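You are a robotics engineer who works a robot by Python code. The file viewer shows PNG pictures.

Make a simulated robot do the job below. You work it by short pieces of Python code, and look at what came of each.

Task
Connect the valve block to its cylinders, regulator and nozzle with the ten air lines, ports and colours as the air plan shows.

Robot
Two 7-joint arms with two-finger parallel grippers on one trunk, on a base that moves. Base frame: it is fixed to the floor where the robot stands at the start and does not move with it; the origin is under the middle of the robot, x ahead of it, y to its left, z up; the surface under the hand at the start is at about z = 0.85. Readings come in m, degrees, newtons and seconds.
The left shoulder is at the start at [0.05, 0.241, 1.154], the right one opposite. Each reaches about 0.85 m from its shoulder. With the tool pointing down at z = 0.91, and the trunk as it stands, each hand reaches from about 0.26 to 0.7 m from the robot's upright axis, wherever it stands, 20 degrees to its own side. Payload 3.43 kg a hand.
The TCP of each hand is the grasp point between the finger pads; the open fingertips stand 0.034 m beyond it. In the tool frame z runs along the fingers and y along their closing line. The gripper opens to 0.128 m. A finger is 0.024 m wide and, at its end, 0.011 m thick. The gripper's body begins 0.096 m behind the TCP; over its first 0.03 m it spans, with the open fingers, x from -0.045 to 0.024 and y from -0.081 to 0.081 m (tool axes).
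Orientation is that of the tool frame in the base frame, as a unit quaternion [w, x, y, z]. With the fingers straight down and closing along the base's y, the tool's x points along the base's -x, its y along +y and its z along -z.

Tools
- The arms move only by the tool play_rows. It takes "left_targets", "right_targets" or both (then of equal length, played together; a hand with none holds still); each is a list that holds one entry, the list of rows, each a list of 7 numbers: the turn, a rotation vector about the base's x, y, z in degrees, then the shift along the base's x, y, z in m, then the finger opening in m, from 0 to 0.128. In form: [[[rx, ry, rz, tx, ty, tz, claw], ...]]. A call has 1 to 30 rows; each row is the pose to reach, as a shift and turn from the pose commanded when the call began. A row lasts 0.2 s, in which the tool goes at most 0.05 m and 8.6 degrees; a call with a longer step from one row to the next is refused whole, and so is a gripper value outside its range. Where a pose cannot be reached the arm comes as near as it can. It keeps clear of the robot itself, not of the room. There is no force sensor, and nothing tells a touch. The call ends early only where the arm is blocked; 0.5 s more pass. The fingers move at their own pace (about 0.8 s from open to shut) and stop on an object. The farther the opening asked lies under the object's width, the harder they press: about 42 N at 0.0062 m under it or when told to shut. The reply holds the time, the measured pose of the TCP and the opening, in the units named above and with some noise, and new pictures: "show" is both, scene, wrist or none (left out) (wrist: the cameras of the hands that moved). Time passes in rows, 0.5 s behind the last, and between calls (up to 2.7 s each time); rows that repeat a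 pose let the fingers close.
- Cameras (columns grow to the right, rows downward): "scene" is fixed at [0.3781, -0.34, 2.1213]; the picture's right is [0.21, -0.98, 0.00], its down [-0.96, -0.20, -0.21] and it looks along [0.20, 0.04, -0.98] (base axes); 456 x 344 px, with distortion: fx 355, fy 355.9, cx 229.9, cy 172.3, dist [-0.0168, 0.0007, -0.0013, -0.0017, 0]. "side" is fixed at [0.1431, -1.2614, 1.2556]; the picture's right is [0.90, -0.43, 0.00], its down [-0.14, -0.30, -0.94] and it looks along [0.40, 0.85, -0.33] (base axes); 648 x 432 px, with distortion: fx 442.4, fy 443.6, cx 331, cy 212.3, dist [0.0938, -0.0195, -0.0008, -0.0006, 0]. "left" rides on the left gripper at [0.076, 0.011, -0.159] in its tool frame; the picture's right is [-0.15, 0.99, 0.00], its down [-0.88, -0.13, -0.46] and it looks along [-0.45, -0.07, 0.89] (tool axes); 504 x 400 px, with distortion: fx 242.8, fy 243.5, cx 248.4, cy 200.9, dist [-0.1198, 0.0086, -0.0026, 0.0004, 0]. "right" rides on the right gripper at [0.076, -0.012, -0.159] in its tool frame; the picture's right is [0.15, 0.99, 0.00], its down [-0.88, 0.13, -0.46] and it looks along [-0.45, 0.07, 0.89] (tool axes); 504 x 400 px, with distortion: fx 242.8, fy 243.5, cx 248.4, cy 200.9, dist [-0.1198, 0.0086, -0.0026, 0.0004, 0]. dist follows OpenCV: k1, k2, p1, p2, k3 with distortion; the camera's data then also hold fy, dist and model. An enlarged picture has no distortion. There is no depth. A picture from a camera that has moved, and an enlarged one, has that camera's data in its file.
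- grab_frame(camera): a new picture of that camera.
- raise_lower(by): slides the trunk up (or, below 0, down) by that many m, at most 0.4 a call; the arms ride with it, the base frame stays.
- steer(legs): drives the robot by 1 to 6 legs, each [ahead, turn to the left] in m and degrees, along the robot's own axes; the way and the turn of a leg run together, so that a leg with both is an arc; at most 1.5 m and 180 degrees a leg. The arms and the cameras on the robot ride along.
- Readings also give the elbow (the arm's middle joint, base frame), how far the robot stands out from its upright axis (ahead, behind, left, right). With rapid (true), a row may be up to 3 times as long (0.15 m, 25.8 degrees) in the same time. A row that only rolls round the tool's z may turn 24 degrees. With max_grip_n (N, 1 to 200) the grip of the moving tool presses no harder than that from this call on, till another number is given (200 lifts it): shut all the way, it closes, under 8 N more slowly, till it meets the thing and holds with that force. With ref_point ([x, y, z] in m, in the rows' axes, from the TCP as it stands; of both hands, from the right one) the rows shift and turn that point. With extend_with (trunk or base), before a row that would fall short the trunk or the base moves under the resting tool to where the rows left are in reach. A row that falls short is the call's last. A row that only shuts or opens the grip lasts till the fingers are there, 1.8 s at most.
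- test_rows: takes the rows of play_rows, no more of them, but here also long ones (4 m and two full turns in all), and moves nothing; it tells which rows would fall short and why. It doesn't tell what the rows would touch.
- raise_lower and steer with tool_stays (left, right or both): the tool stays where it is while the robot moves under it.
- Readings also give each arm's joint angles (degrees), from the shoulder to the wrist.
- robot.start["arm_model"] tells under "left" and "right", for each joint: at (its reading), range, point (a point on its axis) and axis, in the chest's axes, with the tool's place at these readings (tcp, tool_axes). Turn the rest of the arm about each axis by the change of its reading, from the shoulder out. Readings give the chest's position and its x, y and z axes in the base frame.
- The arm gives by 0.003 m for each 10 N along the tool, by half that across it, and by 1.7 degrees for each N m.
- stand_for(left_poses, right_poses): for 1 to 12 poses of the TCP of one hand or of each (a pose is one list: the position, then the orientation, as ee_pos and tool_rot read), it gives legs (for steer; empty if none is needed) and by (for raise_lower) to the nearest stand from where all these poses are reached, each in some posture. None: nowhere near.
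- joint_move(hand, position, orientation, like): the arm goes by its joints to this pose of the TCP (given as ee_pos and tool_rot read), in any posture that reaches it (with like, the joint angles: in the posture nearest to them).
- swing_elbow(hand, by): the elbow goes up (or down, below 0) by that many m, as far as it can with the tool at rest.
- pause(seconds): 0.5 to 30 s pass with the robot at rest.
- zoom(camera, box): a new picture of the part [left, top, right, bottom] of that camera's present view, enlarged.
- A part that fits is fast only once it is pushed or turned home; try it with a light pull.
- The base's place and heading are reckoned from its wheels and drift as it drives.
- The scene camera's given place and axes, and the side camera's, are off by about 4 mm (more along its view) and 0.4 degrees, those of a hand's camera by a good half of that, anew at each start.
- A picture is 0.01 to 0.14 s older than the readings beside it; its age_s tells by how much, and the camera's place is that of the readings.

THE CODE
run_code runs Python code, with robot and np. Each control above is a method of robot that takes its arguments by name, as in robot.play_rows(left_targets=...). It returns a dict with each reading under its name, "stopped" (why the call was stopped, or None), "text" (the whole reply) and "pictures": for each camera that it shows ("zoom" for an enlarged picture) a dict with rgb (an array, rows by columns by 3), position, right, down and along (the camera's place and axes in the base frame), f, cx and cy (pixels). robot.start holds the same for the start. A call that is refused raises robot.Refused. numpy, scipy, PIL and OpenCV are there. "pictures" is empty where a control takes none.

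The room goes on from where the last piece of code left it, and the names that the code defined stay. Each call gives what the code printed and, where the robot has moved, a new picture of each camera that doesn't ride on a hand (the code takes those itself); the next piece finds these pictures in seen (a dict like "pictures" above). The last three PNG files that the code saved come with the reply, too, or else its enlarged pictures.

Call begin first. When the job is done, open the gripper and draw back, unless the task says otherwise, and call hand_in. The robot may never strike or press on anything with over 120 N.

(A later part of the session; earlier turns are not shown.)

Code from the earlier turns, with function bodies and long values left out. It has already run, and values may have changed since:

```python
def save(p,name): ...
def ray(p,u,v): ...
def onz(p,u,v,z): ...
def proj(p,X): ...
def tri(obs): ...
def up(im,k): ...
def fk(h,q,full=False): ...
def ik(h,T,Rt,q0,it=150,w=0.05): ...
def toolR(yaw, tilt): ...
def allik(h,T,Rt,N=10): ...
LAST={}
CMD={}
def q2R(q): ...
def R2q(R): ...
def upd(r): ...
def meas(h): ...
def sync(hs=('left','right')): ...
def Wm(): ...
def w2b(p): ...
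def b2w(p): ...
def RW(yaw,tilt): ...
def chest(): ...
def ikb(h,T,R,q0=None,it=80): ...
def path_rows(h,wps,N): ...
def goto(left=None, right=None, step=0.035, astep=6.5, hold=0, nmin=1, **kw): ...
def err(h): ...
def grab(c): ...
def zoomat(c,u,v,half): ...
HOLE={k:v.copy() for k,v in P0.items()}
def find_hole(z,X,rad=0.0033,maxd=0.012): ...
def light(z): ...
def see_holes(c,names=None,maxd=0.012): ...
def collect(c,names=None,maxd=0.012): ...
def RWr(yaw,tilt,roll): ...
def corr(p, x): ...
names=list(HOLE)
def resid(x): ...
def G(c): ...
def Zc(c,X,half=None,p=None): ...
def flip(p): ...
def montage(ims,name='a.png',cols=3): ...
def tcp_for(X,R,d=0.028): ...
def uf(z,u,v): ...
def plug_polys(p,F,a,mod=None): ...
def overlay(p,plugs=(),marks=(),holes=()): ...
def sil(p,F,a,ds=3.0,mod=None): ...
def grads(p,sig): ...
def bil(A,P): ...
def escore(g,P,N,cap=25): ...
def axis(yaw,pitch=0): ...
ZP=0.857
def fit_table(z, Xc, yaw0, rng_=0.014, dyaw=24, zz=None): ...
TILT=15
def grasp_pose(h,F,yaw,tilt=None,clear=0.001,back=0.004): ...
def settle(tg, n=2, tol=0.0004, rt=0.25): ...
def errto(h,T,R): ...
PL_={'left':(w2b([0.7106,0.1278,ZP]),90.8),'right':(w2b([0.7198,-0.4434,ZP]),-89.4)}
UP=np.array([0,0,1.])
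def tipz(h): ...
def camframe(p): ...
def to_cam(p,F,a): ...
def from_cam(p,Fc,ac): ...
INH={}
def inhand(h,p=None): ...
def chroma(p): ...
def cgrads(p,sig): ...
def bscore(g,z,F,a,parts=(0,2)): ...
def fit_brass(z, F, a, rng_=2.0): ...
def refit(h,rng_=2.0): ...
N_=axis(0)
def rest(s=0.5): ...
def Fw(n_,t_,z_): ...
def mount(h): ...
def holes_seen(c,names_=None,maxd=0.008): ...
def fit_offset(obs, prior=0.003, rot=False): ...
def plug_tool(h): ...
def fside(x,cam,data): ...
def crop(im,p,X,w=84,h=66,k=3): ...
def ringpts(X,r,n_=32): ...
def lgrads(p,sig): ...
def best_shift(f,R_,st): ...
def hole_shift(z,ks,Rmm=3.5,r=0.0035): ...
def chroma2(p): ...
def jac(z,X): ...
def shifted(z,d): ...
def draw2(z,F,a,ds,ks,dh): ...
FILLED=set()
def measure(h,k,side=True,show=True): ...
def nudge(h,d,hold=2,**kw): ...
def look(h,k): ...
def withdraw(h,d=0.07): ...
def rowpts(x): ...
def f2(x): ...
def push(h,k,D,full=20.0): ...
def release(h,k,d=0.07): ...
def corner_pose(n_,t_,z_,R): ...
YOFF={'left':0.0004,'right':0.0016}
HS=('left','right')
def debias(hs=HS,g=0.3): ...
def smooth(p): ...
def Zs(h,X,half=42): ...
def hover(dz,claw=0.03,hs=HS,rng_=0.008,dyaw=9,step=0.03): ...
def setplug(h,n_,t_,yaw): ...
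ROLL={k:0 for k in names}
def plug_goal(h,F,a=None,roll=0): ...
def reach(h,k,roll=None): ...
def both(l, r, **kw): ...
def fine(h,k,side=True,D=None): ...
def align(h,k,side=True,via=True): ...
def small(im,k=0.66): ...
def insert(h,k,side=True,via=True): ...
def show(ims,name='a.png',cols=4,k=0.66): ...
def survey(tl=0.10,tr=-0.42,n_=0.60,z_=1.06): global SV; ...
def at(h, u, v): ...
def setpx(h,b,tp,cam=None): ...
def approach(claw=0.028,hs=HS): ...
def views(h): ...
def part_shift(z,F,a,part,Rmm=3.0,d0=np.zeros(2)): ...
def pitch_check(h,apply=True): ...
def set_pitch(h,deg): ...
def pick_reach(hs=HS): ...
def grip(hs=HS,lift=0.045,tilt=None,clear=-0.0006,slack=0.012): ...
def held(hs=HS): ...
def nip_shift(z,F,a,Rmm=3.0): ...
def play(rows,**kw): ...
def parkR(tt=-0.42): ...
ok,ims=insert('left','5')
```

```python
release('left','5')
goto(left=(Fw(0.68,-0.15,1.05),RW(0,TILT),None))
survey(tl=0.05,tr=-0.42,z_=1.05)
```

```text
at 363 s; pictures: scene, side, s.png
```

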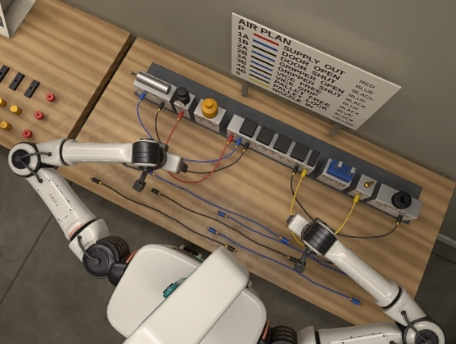

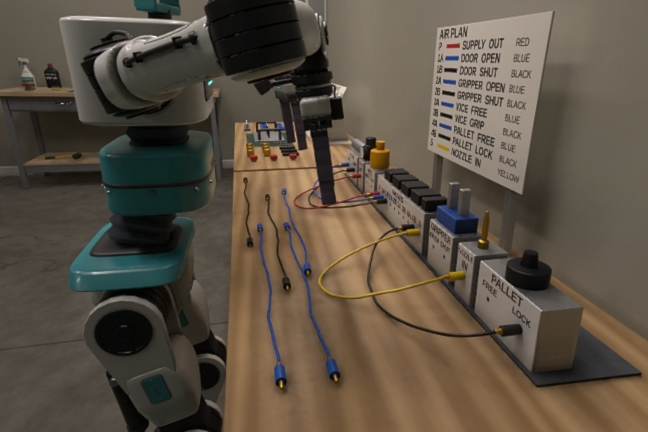

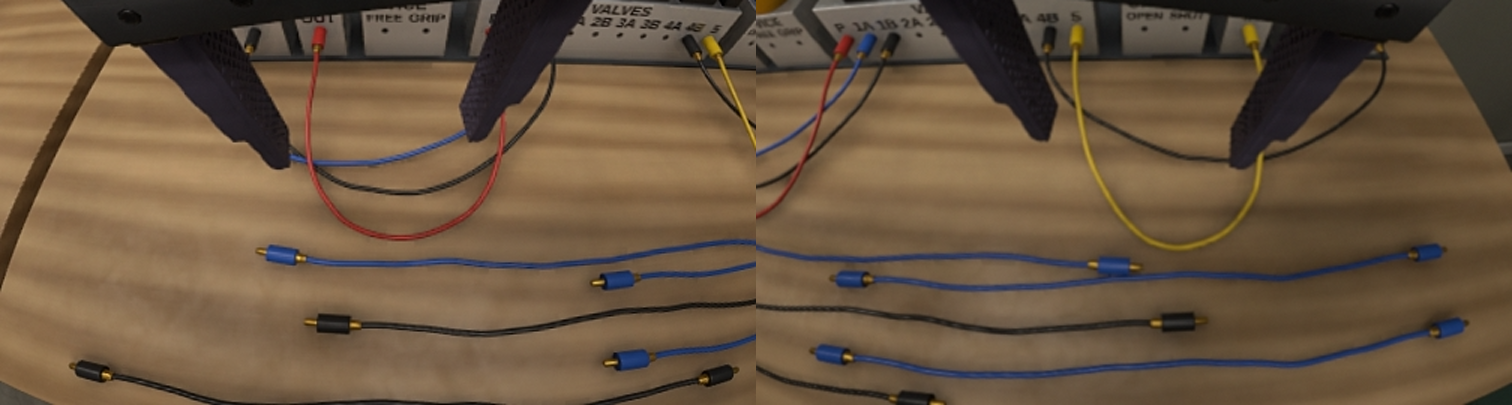

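```python
setpx('left',(618,280),(592,283));setpx('right',(1427,253),(1447,250))
pick_reach()
ims=approach(0.023)
def footprint(h,claw):
    T,R=grasp_pose(h,*PL_[h]); M=[]
    for sy in(-1,1):
        for y in(claw/2,claw/2+0.011):
            for x in(-0.012,0.012):
                X=T+R@np.array([x,YOFF[h]+sy*y,0.034]); X[2]=0.8525; M.append(X)
    F,yw=PL_[h]; return overlay(Zs(h,F-0.013*axis(yw),half=55),[(F,axis(yw))],marks=M)
montage([footprint(h,0.023) for h in HS])
```

```text
left [ 0.5486 -0.1617  0.857 ] 93
right [ 0.5564 -0.7003  0.857 ] -90
pick reach left 0 [  92.    7. -111.  112.  -91.   84.   18.] 0.0 30
pick reach left 0.08 [ 106.    7. -108.  115.  -77.   84.   16.] 0.0 29
pick reach right 0 [  55.   91.  -76.  123. -114.   80.  -54.] 0.0 21
pick reach right 0.08 [  63.   95.  -69.  126. -105.   92.  -58.] 0.0 18
left plug [ 0.5476 -0.144   0.857 ] 92.6 score 0.51 moved [-0.3  4.7  0. ] err [-0.6  0.2 -0.5]
right plug [ 0.5585 -0.7151  0.857 ] -89.0 score 0.5 moved [ 2.1 -1.8  0. ] err [ 0.4 -0.3 -0. ]
left plug [ 0.5473 -0.1445  0.857 ] 92.8 score 0.48 moved [-0.3 -0.4  0. ] err [ 0.7 -0.3 -0.5]
right plug [ 0.5588 -0.7164  0.857 ] -89.3 score 0.44 moved [ 0.3 -1.2  0. ] err [-0.1  1.2  0.8]
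[[87.3, 10.3, -103.1, 114.1, -93.6, 93.0, 17.6], [93.7, 92.9, -110.4, 124.6, -112.8, 84.3, -56.7]]
at 368 s; pictures: scene, side, a.png
```

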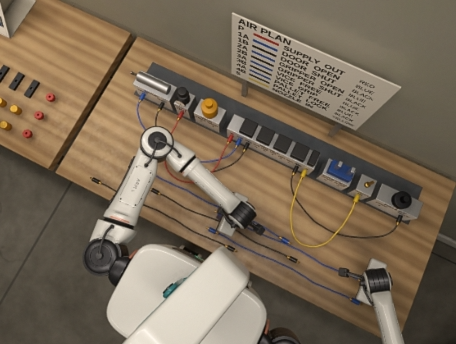

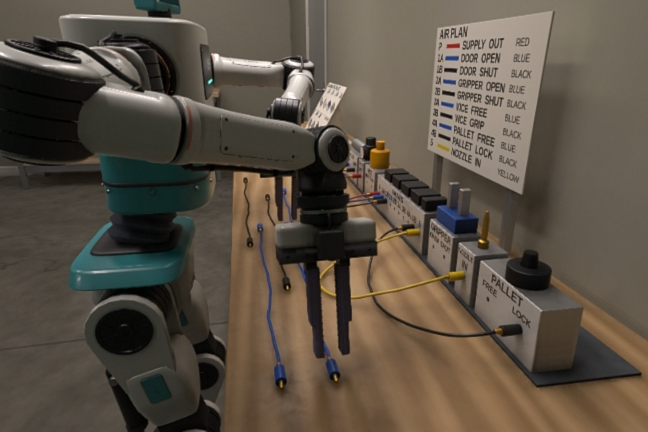

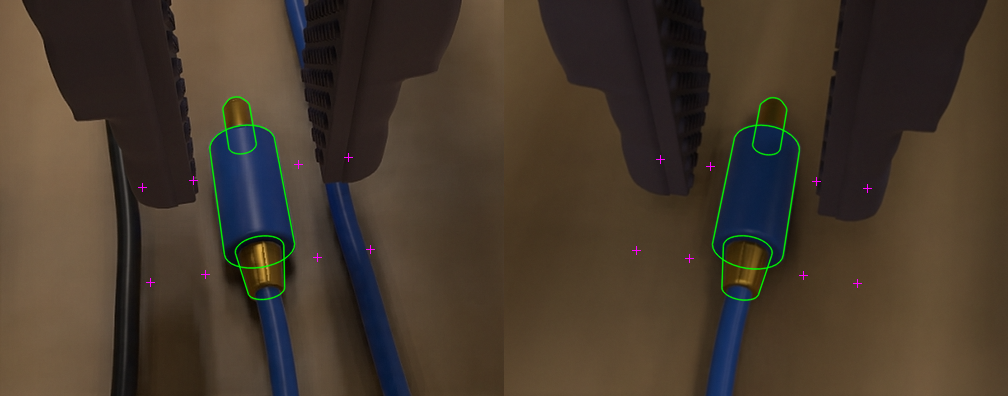

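```python
F,yw=PL_['left']; T,R=grasp_pose('left',F,yw,clear=0.0012); a=axis(yw); e=np.cross(UP,a)
T1=T+0.046*a+0.004*e
goto(left=(T1+0.025*UP,R,0.002),hold=3)
goto(left=(T1,R,None),step=0.006,hold=1); print(err('left'),tipz('left'))
goto(left=(T+0.046*a-0.004*e,R,0.02),hold=1);goto(left=(None,None,0.038),hold=2)
goto(left=(T-0.004*e,R,None),step=0.006,hold=1); print(err('left'),tipz('left'))
goto(left=(T,R,0.026),hold=2)
ims=hover(0.01,0.024,rng_=0.003,dyaw=3)
montage([footprint(h,0.024) for h in HS])
```

```text
(array([-0.1273, -0.3299,  0.7527]), array([-0.1112, -0.1549,  0.1609])) 0.8519586791537219
(array([0.1257, 0.2199, 0.1527]), array([-0.0437, -0.0635,  0.1725])) 0.8513550061124572
left plug [ 0.5477 -0.144   0.857 ] 92.5 score 0.45 moved [0.4 0.4 0. ] err [-0.3 -0.1 -0.2]
right plug [ 0.5588 -0.7159  0.857 ] -89.1 score 0.4 moved [0.  0.5 0. ] err [-1.5  0.3  0.3]
at 376 s; pictures: scene, side, a.png
```

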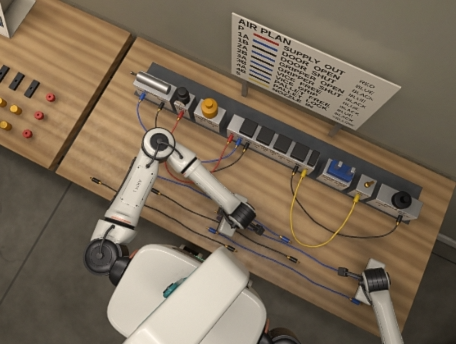

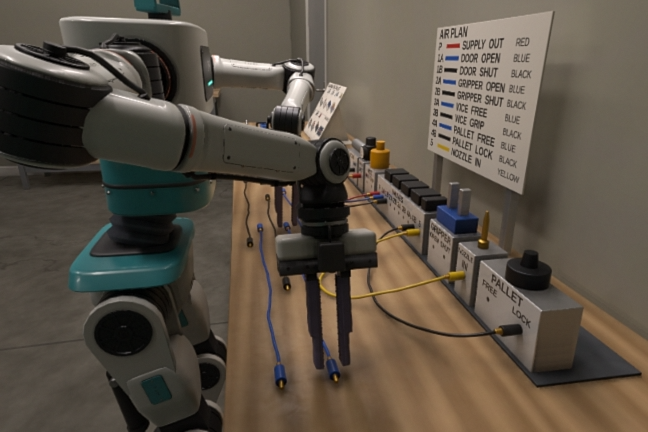

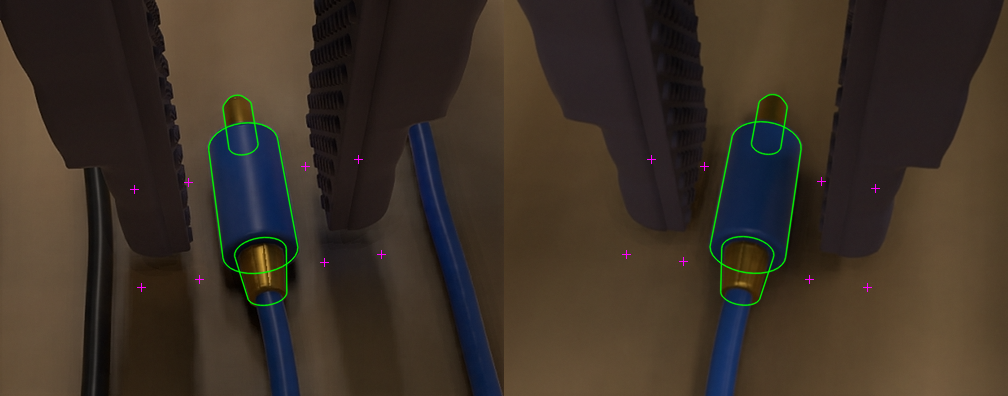

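```python
ims=grip(lift=0.014,slack=0.004)
both((0.535,-0.152,0.885,85),(0.545,-0.71,0.885,-85),step=0.006)
both((0.56,-0.165,0.97,70),(0.57,-0.70,0.97,-70),step=0.012)
both((0.68,-0.21,1.0,45),(0.68,-0.68,1.0,-45))
both((0.76,-0.26,0.98,15),(0.76,-0.66,0.98,-15,-5))
both((0.78,-0.2927,0.935,0,-5),(0.78,-0.636,0.93,0,-8),hold=2); debias()
ROLL['4A']=-5
print(LAST['left_joint angles'],LAST['right_joint angles'])
show(ims+held()+[flip(G('left')),flip(G('right'))],cols=3,k=0.8)
```

```text
left at grip [-0.0156  0.0007  0.0335] [-0.9659  0.0054  0.2588] 0.47 tipz 0.8505 err [-0.6 -0.9  1.1]
right at grip [-0.0143  0.0009  0.0332] [-0.9659 -0.0006  0.2588] 0.38 tipz 0.8499 err [-0.4 -0.1  0.6]
left width 0.0137 nipple shift px [-2.5 -0. ]
right width 0.0135 nipple shift px [-3.   1.1]
[92.1, 2.6, -97.7, 80.4, -100.9, 75.2, -98.1] [88.6, 67.8, -94.4, 98.9, -106.2, 75.6, -148.2]
left width 0.0137 nipple shift px [-2.2 -1.2]
right width 0.0135 nipple shift px [-2.5  1. ]
at 390 s; pictures: scene, side, a.png
```

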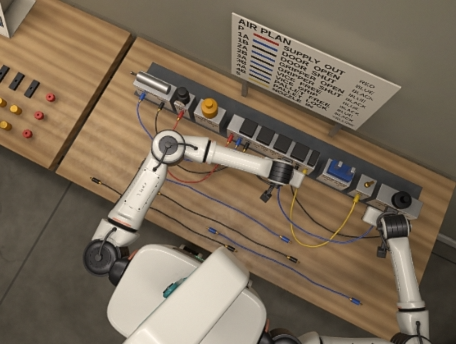

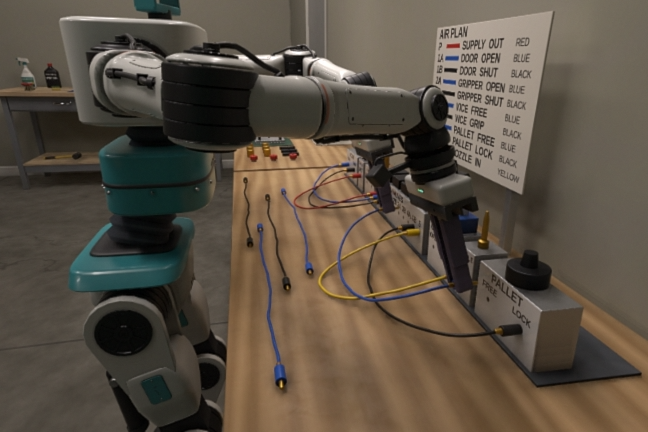

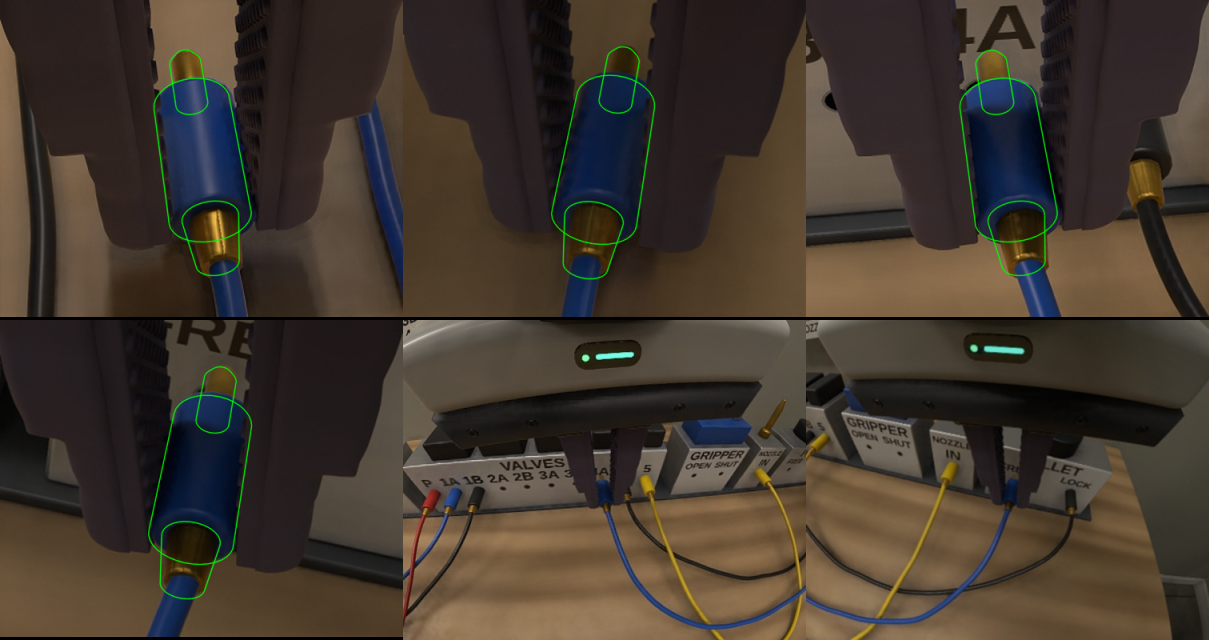

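```python
ok,ims=insert('right','PF'); print(ok)
show(ims)
```

```text
right PF: tip-hole (n,t,z) mm [-8.44  0.8  -0.71] corr [ 0.6  1.  -1.8] res 0.3 | wrist hole [-1.6  0.8] 0.62 nip [-0.3  0.3] 0.44 | side hole [ 0.3 -0.2] 0.67 nip [0.1 1. ] 0.50 | axis [ 1.    -0.001  0.003]
right PF: tip-hole (n,t,z) mm [-6.97  0.59  0.07] corr [ 1.4  1.8 -0.2] res 0.1 | wrist hole [-2. -1.] 0.71 nip [-0.3  0.3] 0.44 | side hole [ 0.3 -0.2] 0.66 nip [ 0.6 -1.1] 0.51 | axis [ 1.    -0.001  0.003]
right PF: tip-hole (n,t,z) mm [-6.45 -0.23 -0.06] corr [ 0.7  1.7 -1.9] res 0.2 | wrist hole [-2.3  0.7] 0.72 nip [-0.3  0.3] 0.44 | side hole [ 0.3 -0.2] 0.66 nip [-0.2  0.7] 0.50 | axis [ 1.    -0.002  0.002]
[85.0, 64.8, -95.8, 94.3, -107.9, 70.8, -148.2]
  in 5: give [0.  0.1 1. ] pitch 0.27 yaw 0.02 w 0.0135
  home: give [-5.4  0.   0. ] pitch 1.02 yaw -0.19 w 0.0135
  pull: give [3.  0.  0.5] pitch -0.30 yaw 0.17 w 0.0135
  rest: give [-0.   0.1  0.7] pitch 0.02 yaw 0.01 w 0.0135
True
at 403 s; pictures: scene, side, a.png
```

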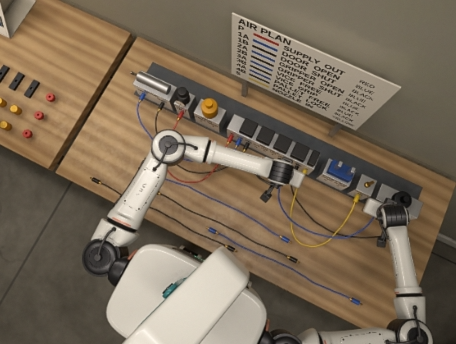

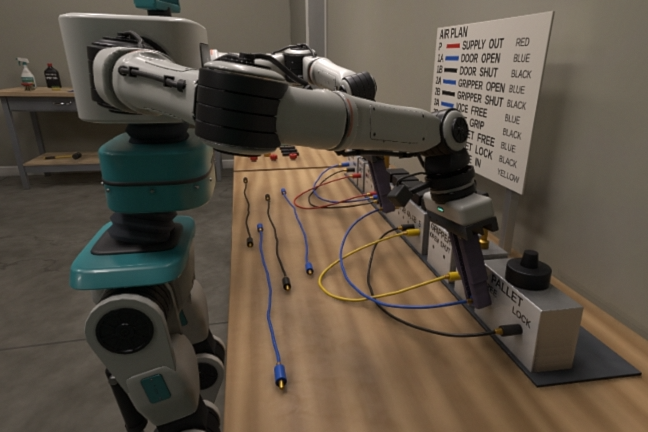

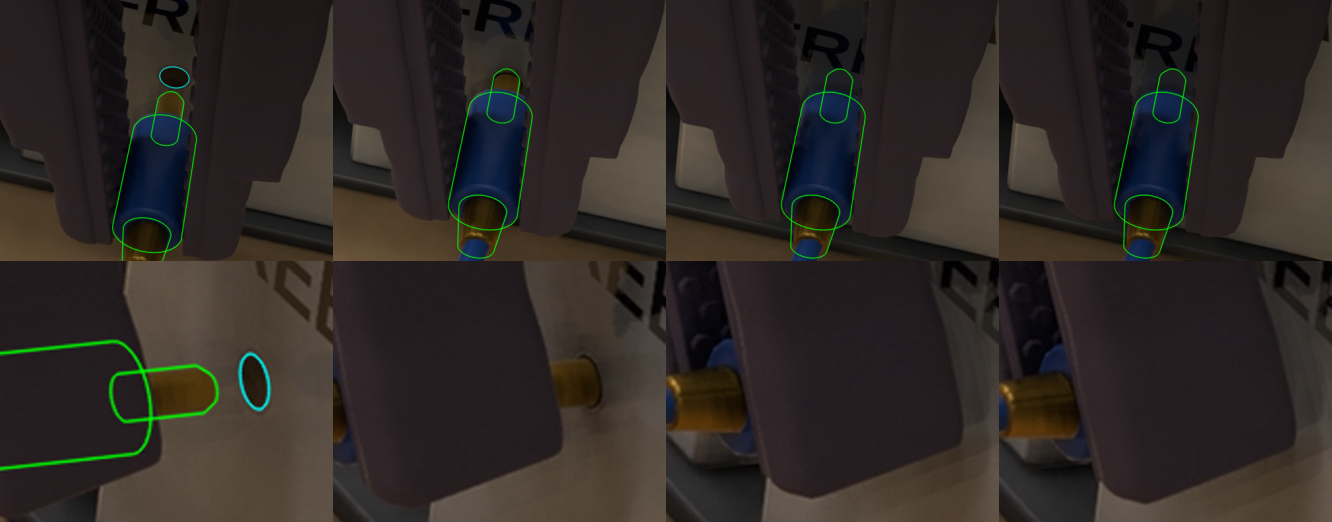

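```python
def align(h,k,side=True,via=True):
    if via: goto(**{h:(*plug_goal(h,HOLE[k]-0.024*N_+0.028*UP,roll=ROLL[k]),None)},step=0.025)
    goto(**{h:(*plug_goal(h,HOLE[k]-0.0185*N_+0.0015*UP,roll=ROLL[k]),None)},step=0.008,hold=2); rest()
    D,ims=fine(h,k,side); print(LAST[h+'_joint angles'])
    return D,ims
release('right','PF'); parkR(-0.55)
ok,ims=insert('left','4A'); print(ok)
show(ims)
```

```text
left 4A: tip-hole (n,t,z) mm [-9.37  0.53  0.51] corr [-1.9  0.3  0.3] res 0.2 | wrist hole [-0.6  1. ] 0.78 nip [-0.5 -0.1] 0.48 | side hole [-0. -0.] 0.64 nip [-2.1 -0.3] 0.54 | axis [ 1.    -0.001  0.001]
left 4A: tip-hole (n,t,z) mm [-6.34 -0.18  0.3 ] corr [-1.3  2.  -1.1] res 0.1 | wrist hole [-2.4  1.7] 0.78 nip [-0.5 -0.1] 0.48 | side hole [0. 0.] 0.52 nip [-2.1  0.5] 0.54 | axis [ 1.    -0.001  0.002]
[88.0, 0.9, -100.1, 74.5, -103.1, 71.3, -101.4]
  in 5: give [ 0.1 -1.3  1. ] pitch 0.37 yaw 0.01 w 0.0136
  home: give [-7.2 -1.8  0.6] pitch 1.12 yaw 0.04 w 0.0136
  pull: give [ 3.6 -1.4  0.1] pitch -0.13 yaw -0.01 w 0.0136
  rest: give [ 0.6 -1.5  0.3] pitch 0.16 yaw 0.15 w 0.0136
True
at 418 s; pictures: scene, side, a.png
```

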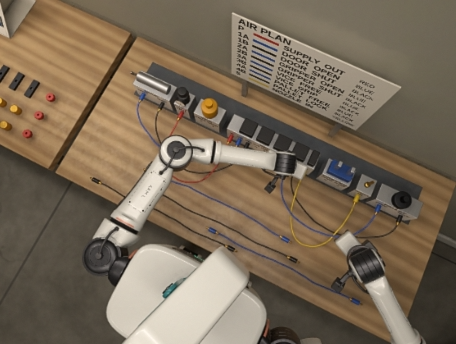

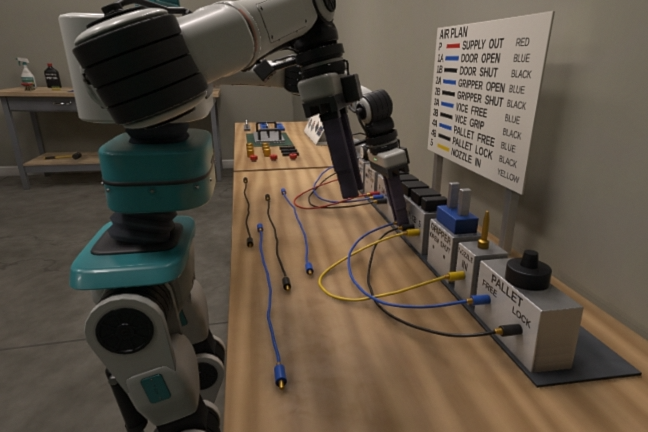

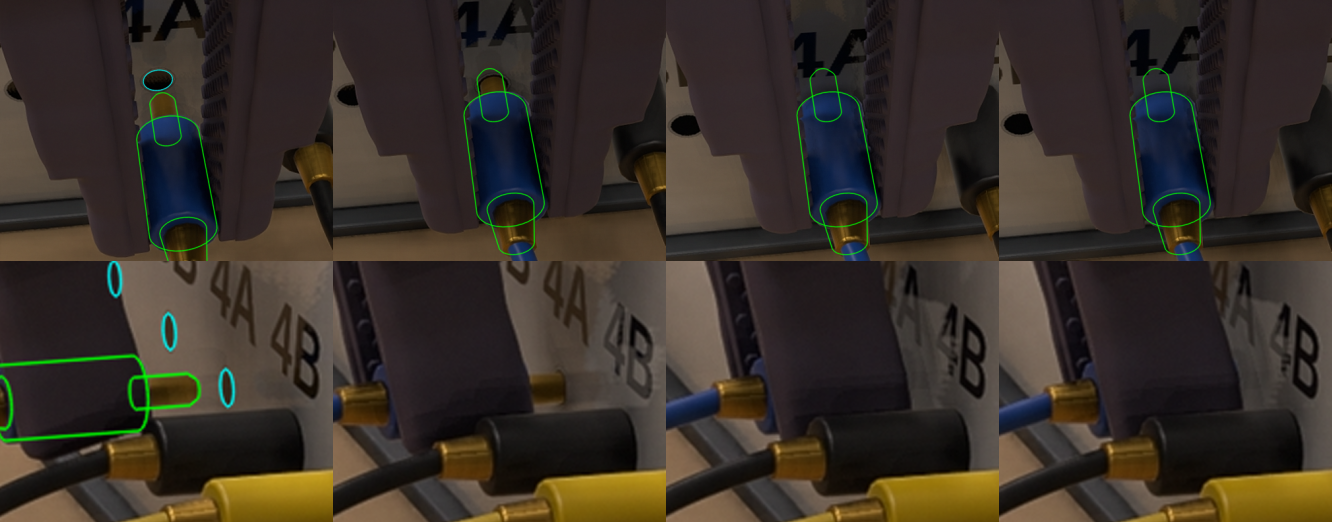

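```python
release('left','4A')
goto(left=(Fw(0.70,-0.10,1.03),RW(0,TILT),0.11),right=(Fw(0.70,-0.42,1.03),RW(0,TILT),0.11),hold=3); debias()
free=[k for k in names if k not in FILLED]
def reg():
    ob=[]
    for h in HS:
        o=holes_seen(h,free); o=[(k,smooth(z),uv) for k,z,uv in o]; ob+=o; print(h,[a[0] for a in o],fit_offset(o)[:2] if o else None)
    print(fit_offset(ob,rot=True)[:2])
reg()
r=upd(robot.steer(legs=[[-0.07,0]],tool_stays='both')); rest(1.0); print(LAST['robot x, y, heading'],err('left'),err('right')); sync()
for d in ([0,0,0.004],[0,0.004,0],[0,0,-0.004],[0,-0.004,0]):
    goto(**{h:(CMD[h][0]+np.array(d),None,None) for h in HS},hold=2); debias(g=0.33)
reg()
survey(tl=0.05,tr=-0.45,n_=0.56,z_=1.05)
```

```text
left ['2A', '2B', 'GO', 'GS'] (array([ 1.3987,  0.2684,  0.0534, -0.0032]), np.float64(0.3194268721086052))
right ['VG', '2A', '2B', '3A', 'GO', 'GS'] (array([ 1.9508,  0.5452,  1.5991, -0.0047]), np.float64(0.7204950702368179))
(array([ 1.7534,  0.6701,  1.1314, -0.4074]), np.float64(1.1309153384558914))
[0.1219, -0.2493, -15.3] (array([-0.3716, -0.5614,  0.43  ]), array([ 0.045 , -0.0307, -0.1288])) (array([-0.8125, -1.0408,  0.06  ]), array([-0.2553,  0.2407,  0.0264]))
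left ['2A', '2B', 'GO', 'GS'] (array([-1.0462,  0.3514,  0.56  , -0.0048]), np.float64(0.6219059214228606))
right ['VG', '2A', '2B', '3A', 'GO', 'GS'] (array([ 0.2858, -0.4391, -0.6564,  0.0029]), np.float64(0.3332682885144045))
(array([-0.0922, -0.4904, -0.3877, -0.7203]), np.float64(0.7311947973558941))
at 431 s; pictures: scene, side, s.png
```

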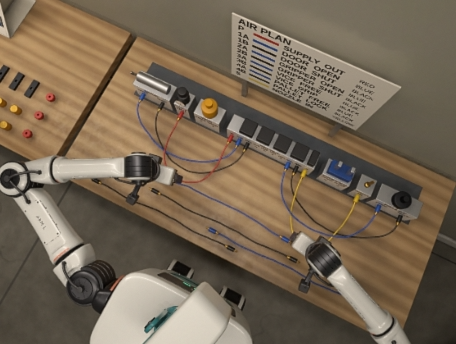

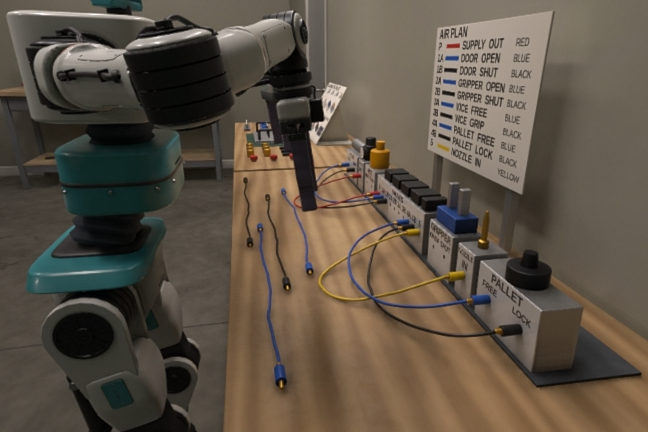

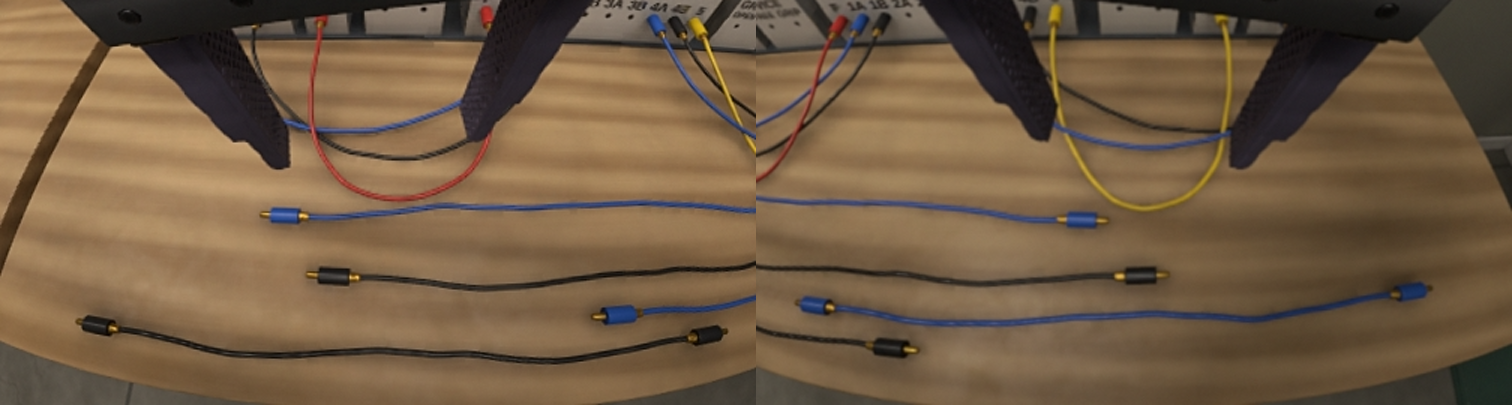

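```python
setpx('left',(619,316),(592,317));setpx('right',(1411,291),(1433,288))
pick_reach()
ims=approach(0.025)
montage([footprint(h,0.025) for h in HS])
```

```text
left [ 0.479  -0.1555  0.857 ] 88
right [ 0.4847 -0.6995  0.857 ] -92
pick reach left 0 [  91.    8. -112.  113.  -94.   84.   15.] 0.0 31
pick reach left 0.08 [ 106.    8. -108.  117.  -79.   84.   13.] 0.0 27
pick reach right 0 [  55.   90.  -77.  122. -115.   80.  -52.] 0.0 22
pick reach right 0.08 [  63.   94.  -70.  126. -105.   92.  -56.] 0.0 18
left plug [ 0.4807 -0.142   0.857 ] 90.3 score 0.48 moved [1.3 0.6 0. ] err [ 1.5 -0.5  0.6]
right plug [ 0.4853 -0.7134  0.857 ] -89.7 score 0.48 moved [ 1.  -0.9  0. ] err [ 0.4 -0.3 -0.4]
left plug [ 0.4813 -0.1426  0.857 ] 90.3 score 0.44 moved [ 0.6 -0.6  0. ] err [-0.3 -0.6  0.3]
right plug [ 0.4855 -0.7134  0.857 ] -89.6 score 0.43 moved [ 0.2 -0.   0. ] err [1.  0.4 0.2]
[[90.3, 10.0, -105.4, 114.3, -91.9, 90.3, 15.3], [72.3, 92.5, -89.1, 124.4, -111.8, 84.2, -55.6]]
at 435 s; pictures: scene, side, a.png
```

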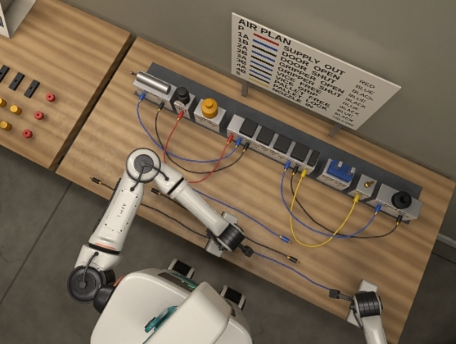

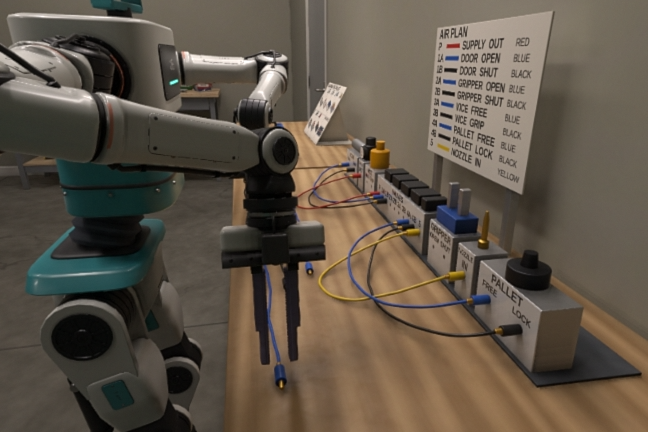

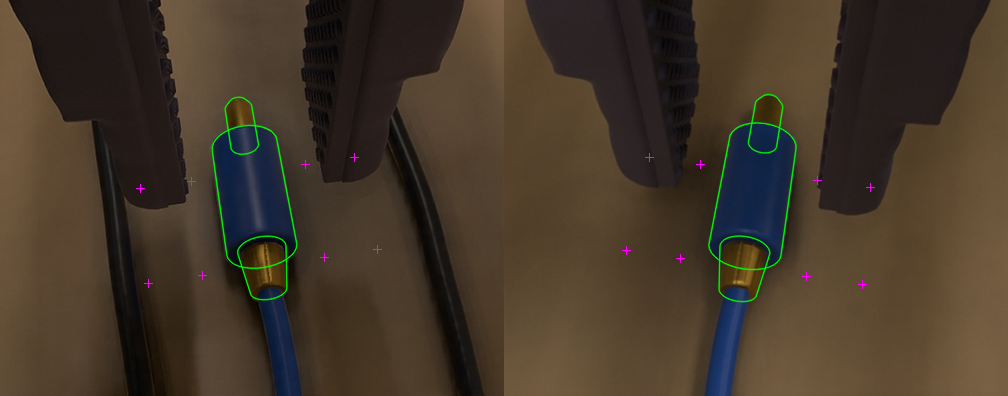

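```python
goto(left=(None,None,0.022),hold=2)
ims=grip(lift=0.05)
both((0.52,-0.16,0.98,75),(0.53,-0.70,0.98,-75),step=0.012)
both((0.66,-0.12,1.02,50),(0.66,-0.60,1.02,-50))
both((0.76,-0.135,0.99,15),(0.76,-0.475,0.99,-15))
both((0.78,-0.1653,0.935,0),(0.78,-0.433,0.935,0),hold=2); debias()
print(LAST['left_joint angles'],LAST['right_joint angles'])
reach('left','2A');reach('right','GO')
show(ims+held()+[flip(G('left')),flip(G('right'))],cols=3,k=0.8)
```

```text
left at grip [-0.0161  0.0016  0.0337] [-0.9659 -0.      0.2588] 0.44 tipz 0.8506 err [ 0.4 -1.1  1.2]
right at grip [-0.0154  0.0017  0.0335] [-0.9659 -0.0001  0.2588] 0.41 tipz 0.85 err [-0.8 -0.2  0.6]
left width 0.0133 nipple shift px [-3.1  1.2]
right width 0.0134 nipple shift px [-3.4 15.9]
[91.3, 15.8, -97.3, 77.2, -100.8, 76.5, -115.3] [80.8, 39.0, -81.4, 87.0, -108.1, 82.0, -133.3]
reach left 2A None [  88.   10.  -99.   62. -100.   72. -124.] 0.0 33
reach right GO None [  87.   33.  -97.   73. -100.   70. -138.] 0.0 34
left width 0.0133 nipple shift px [-2.2 -0.3]
right width 0.0133 nipple shift px [-5.4 14.7]
at 451 s; pictures: scene, side, a.png
```

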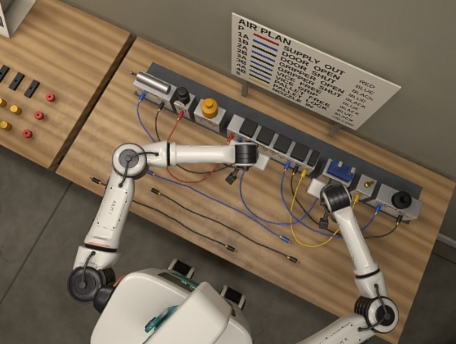

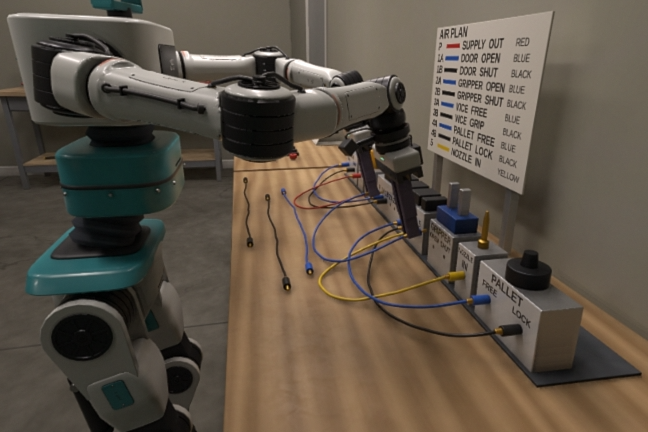

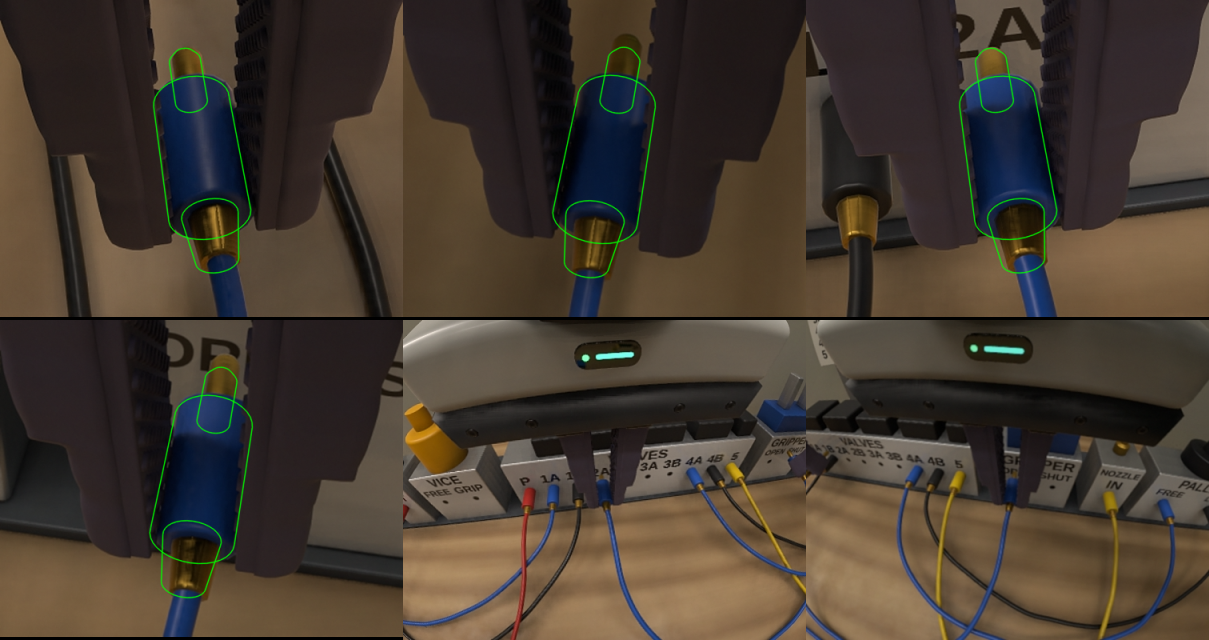

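```python
rest()
o,i2=pitch_check('right')
p=G('right');F,a=inhand('right',p);C=F-0.013*a;zs=Zc('side',C)
montage(i2+[crop(zs['rgb'],zs,C,w=126,h=99,k=2)])
```

```text
right pitch by right: 1.6 (scores 0.48 0.38) nip [-5.4 14.7] fer [-9.6  8.9]
  right pitch by side: -14.9 (scores 0.47 0.36) nip [15.6  2.5] fer [-12.4 -23.3]
at 451 s; pictures: scene, side, a.png
```

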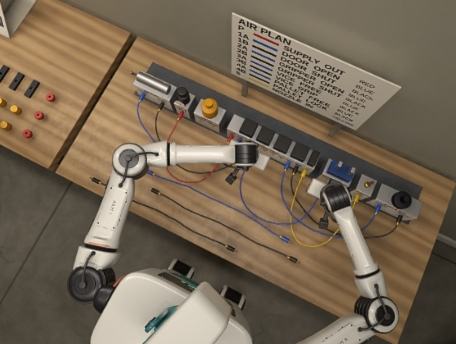

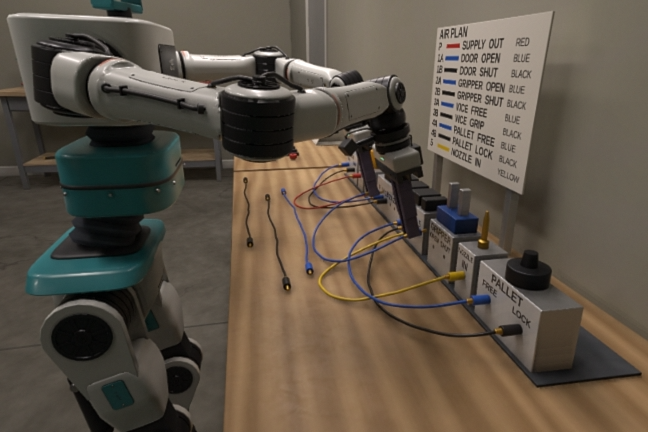

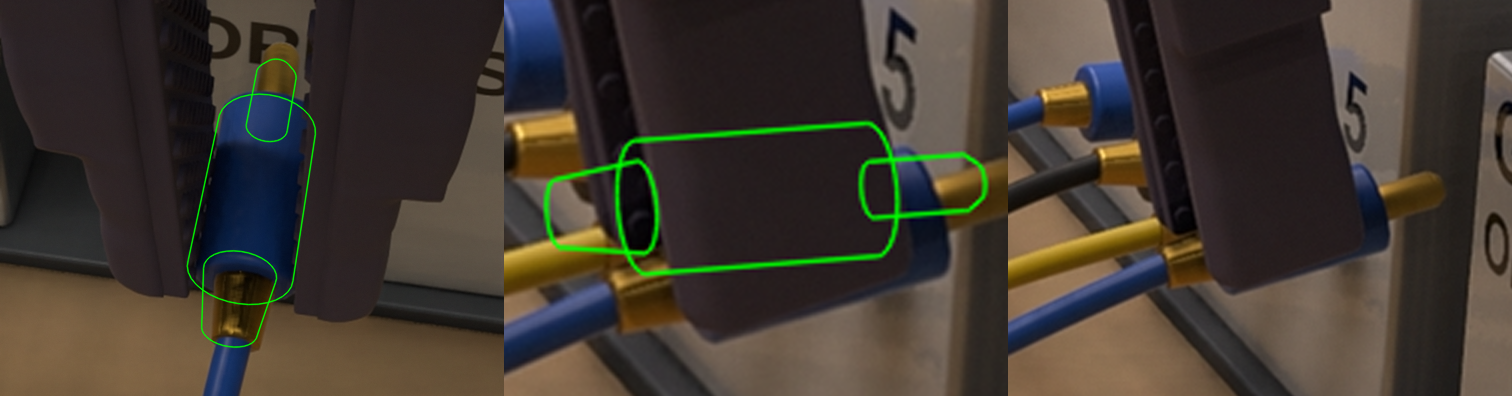

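```python
def setdown(h,n_,t_,yaw):
    both(*([(n_,t_,0.90,yaw),None] if h=='left' else [None,(n_,t_,0.90,yaw)]))
    T,R=CMD[h]; dz=(T+R@np.array([0.012,0,0.034]))[2]-0.8545
    goto(**{h:(T-UP*dz,None,None)},step=0.006,hold=2); print(err(h),tipz(h))
    F,a=inhand(h)
    goto(**{h:(None,None,0.017)},hold=2);goto(**{h:(None,None,0.03)},hold=2)
    goto(**{h:(CMD[h][0]+UP*0.022,None,None)},step=0.01,hold=2)
    PL_[h]=(np.array([F[0],F[1],ZP])+0.004*a,yaw)
    ims=hover(0.025,0.03,(h,),rng_=0.009,dyaw=21)
    F,yw=PL_[h]; C=F-0.013*axis(yw); zs=Zc('side',C)
    return ims+[crop(overlay(zs,[(F,axis(yw))]),zs,C,w=126,h=99,k=2),flip(G(h))]
montage(setdown('right',0.765,-0.445,-8))
```

```text
(array([0.4172, 0.1591, 2.6527]), array([-0.121 , -0.1095,  0.1653])) 0.8571467568943564
right plug [ 0.7723 -0.4555  0.857 ] -10.4 score 0.38 moved [ 3.9 -9.7 -0. ] err [ 0.  -0.   0.2]
at 458 s; pictures: scene, side, a.png
```

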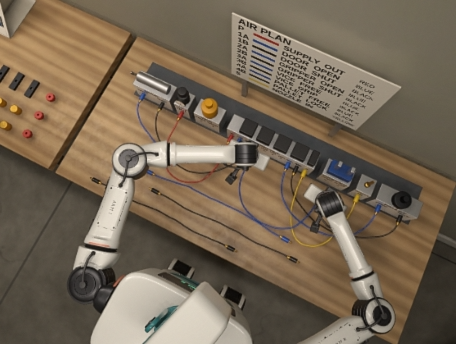

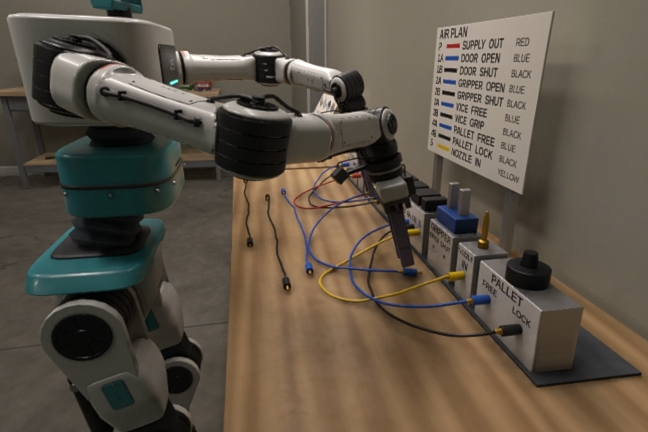

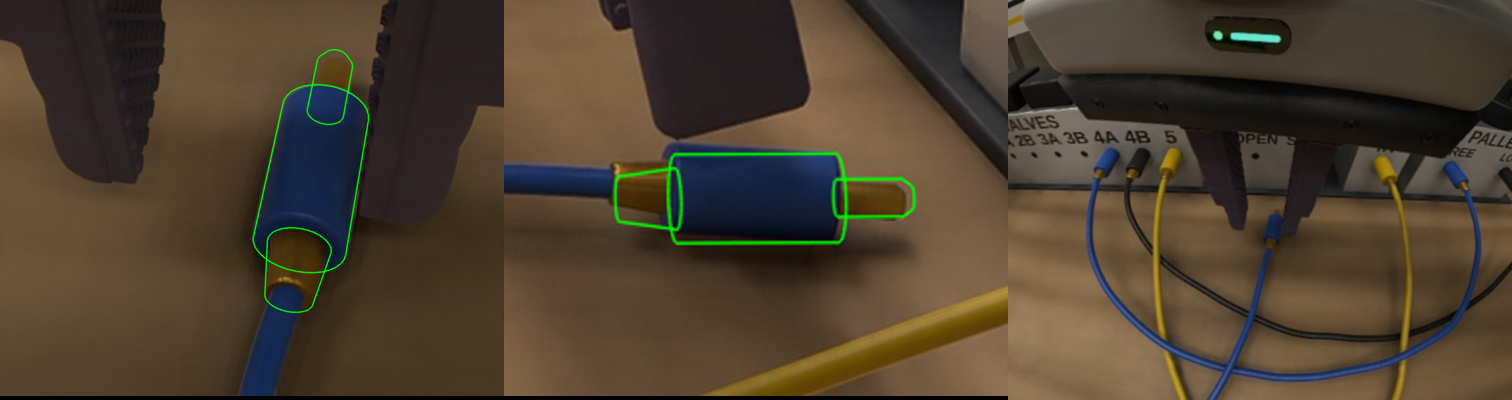

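```python
ims=hover(0.014,0.027,('right',),rng_=0.003,dyaw=3)
ims=grip(('right',),tilt=12,slack=0)
both(None,(0.778,-0.44,0.903,0),hold=2);rest()
o,i2=pitch_check('right')
montage(ims+i2)
```

```text
right plug [ 0.7729 -0.4555  0.857 ] -11.1 score 0.38 moved [0.6 0.  0. ] err [-0.3 -0.5 -0.5]
right at grip [-0.0155  0.0014  0.0321] [-0.9781  0.0062  0.2079] 0.37 tipz 0.8507 err [-0.3 -0.5  1.3]
right width 0.0136 nipple shift px [ 0.2 -9.3]
  right pitch by right: -11.3 (scores 0.38 0.37) nip [ 0.2 -9.1] fer [-7.3 27.4]
  right pitch by side: -4.1 (scores 0.50 0.46) nip [2.5 4.2] fer [10.7 -3.9]
at 466 s; pictures: scene, side, a.png
```

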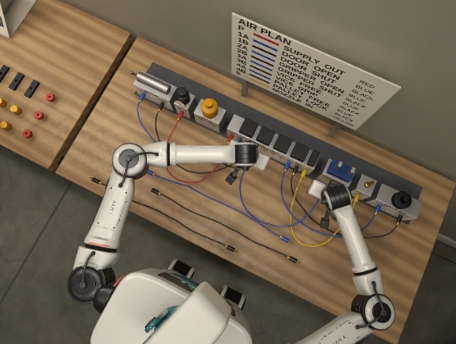

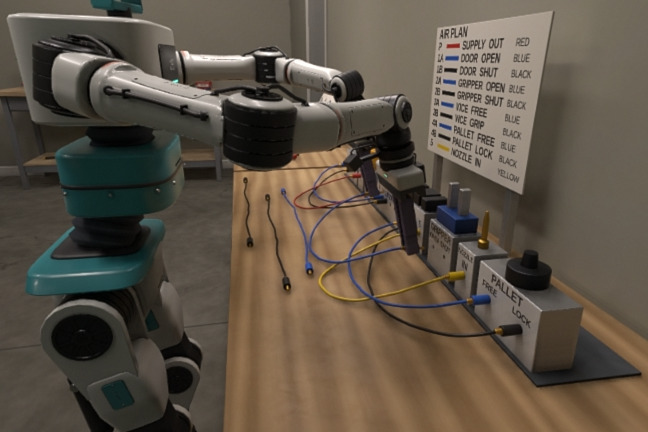

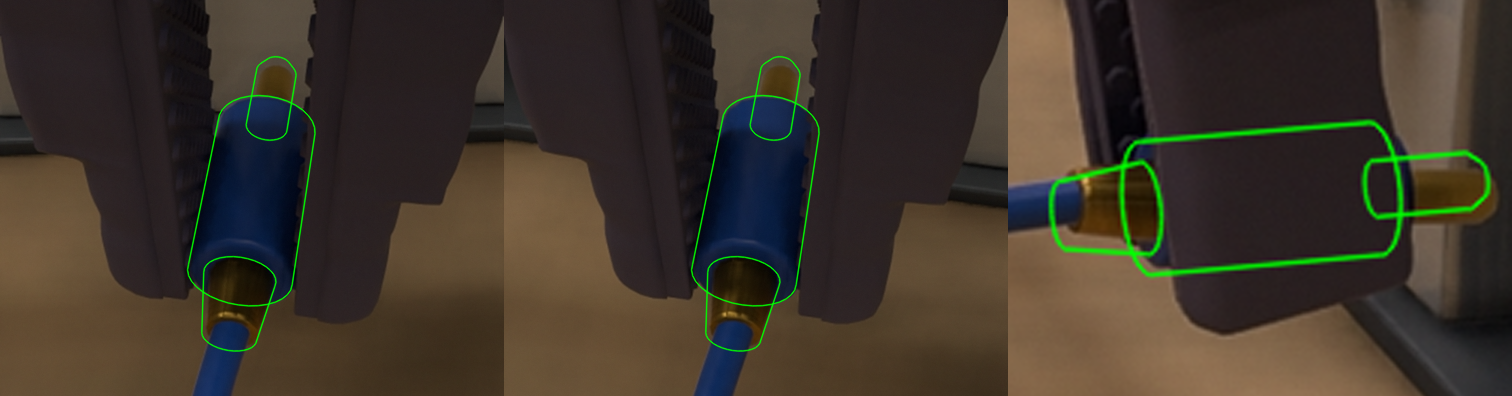

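```python
def recentre(h):
    p=G(h);F,a=inhand(h,p); z=Zc(h,F-0.013*a,p=p); dp,s_=nip_shift(z,F,a,2.5); Fc,ac=INH[h]
    INH[h]=(Fc+np.r_[dp*Fc[2]/z['f'],0],ac); print('recentred',dp.round(1),round(s_,2))
set_pitch('right',-4.1); recentre('right')
ok,ims=insert('right','GO',via=False); print(ok)
show(ims)
```

```text
recentred [ 0.1 -8.1] 0.42
right GO: tip-hole (n,t,z) mm [-5.52  1.22  0.18] corr [ 3.3  1.3 -1.2] res 0.4 | wrist hole [-0.9 -1.6] 0.70 nip [ 0.  -0.1] 0.43 | side hole [ 0.1 -0.1] 0.71 nip [2.9 0.3] 0.52 | axis [1.    0.002 0.001]
right GO: tip-hole (n,t,z) mm [-7.14 -0.13  0.23] corr [ 1.7  1.4 -2. ] res 0.2 | wrist hole [-1.3  0.1] 0.74 nip [-0. -0.] 0.44 | side hole [ 0.1 -0.1] 0.71 nip [1.1 1.2] 0.52 | axis [ 1.     0.002 -0.   ]
[77.5, 37.6, -82.7, 83.3, -111.2, 77.0, -134.4]
  in 5: give [-1.9 -0.6 -0.4] pitch 0.23 yaw -0.00 w 0.0135
  home: give [-7.8 -1.2  0.3] pitch 1.03 yaw 0.11 w 0.0135
  pull: give [ 1.5 -0.4  0.3] pitch -0.24 yaw -0.12 w 0.0135
  rest: give [-1.4 -0.3  0.5] pitch 0.13 yaw -0.10 w 0.0135
True
at 477 s; pictures: scene, side, a.png
```

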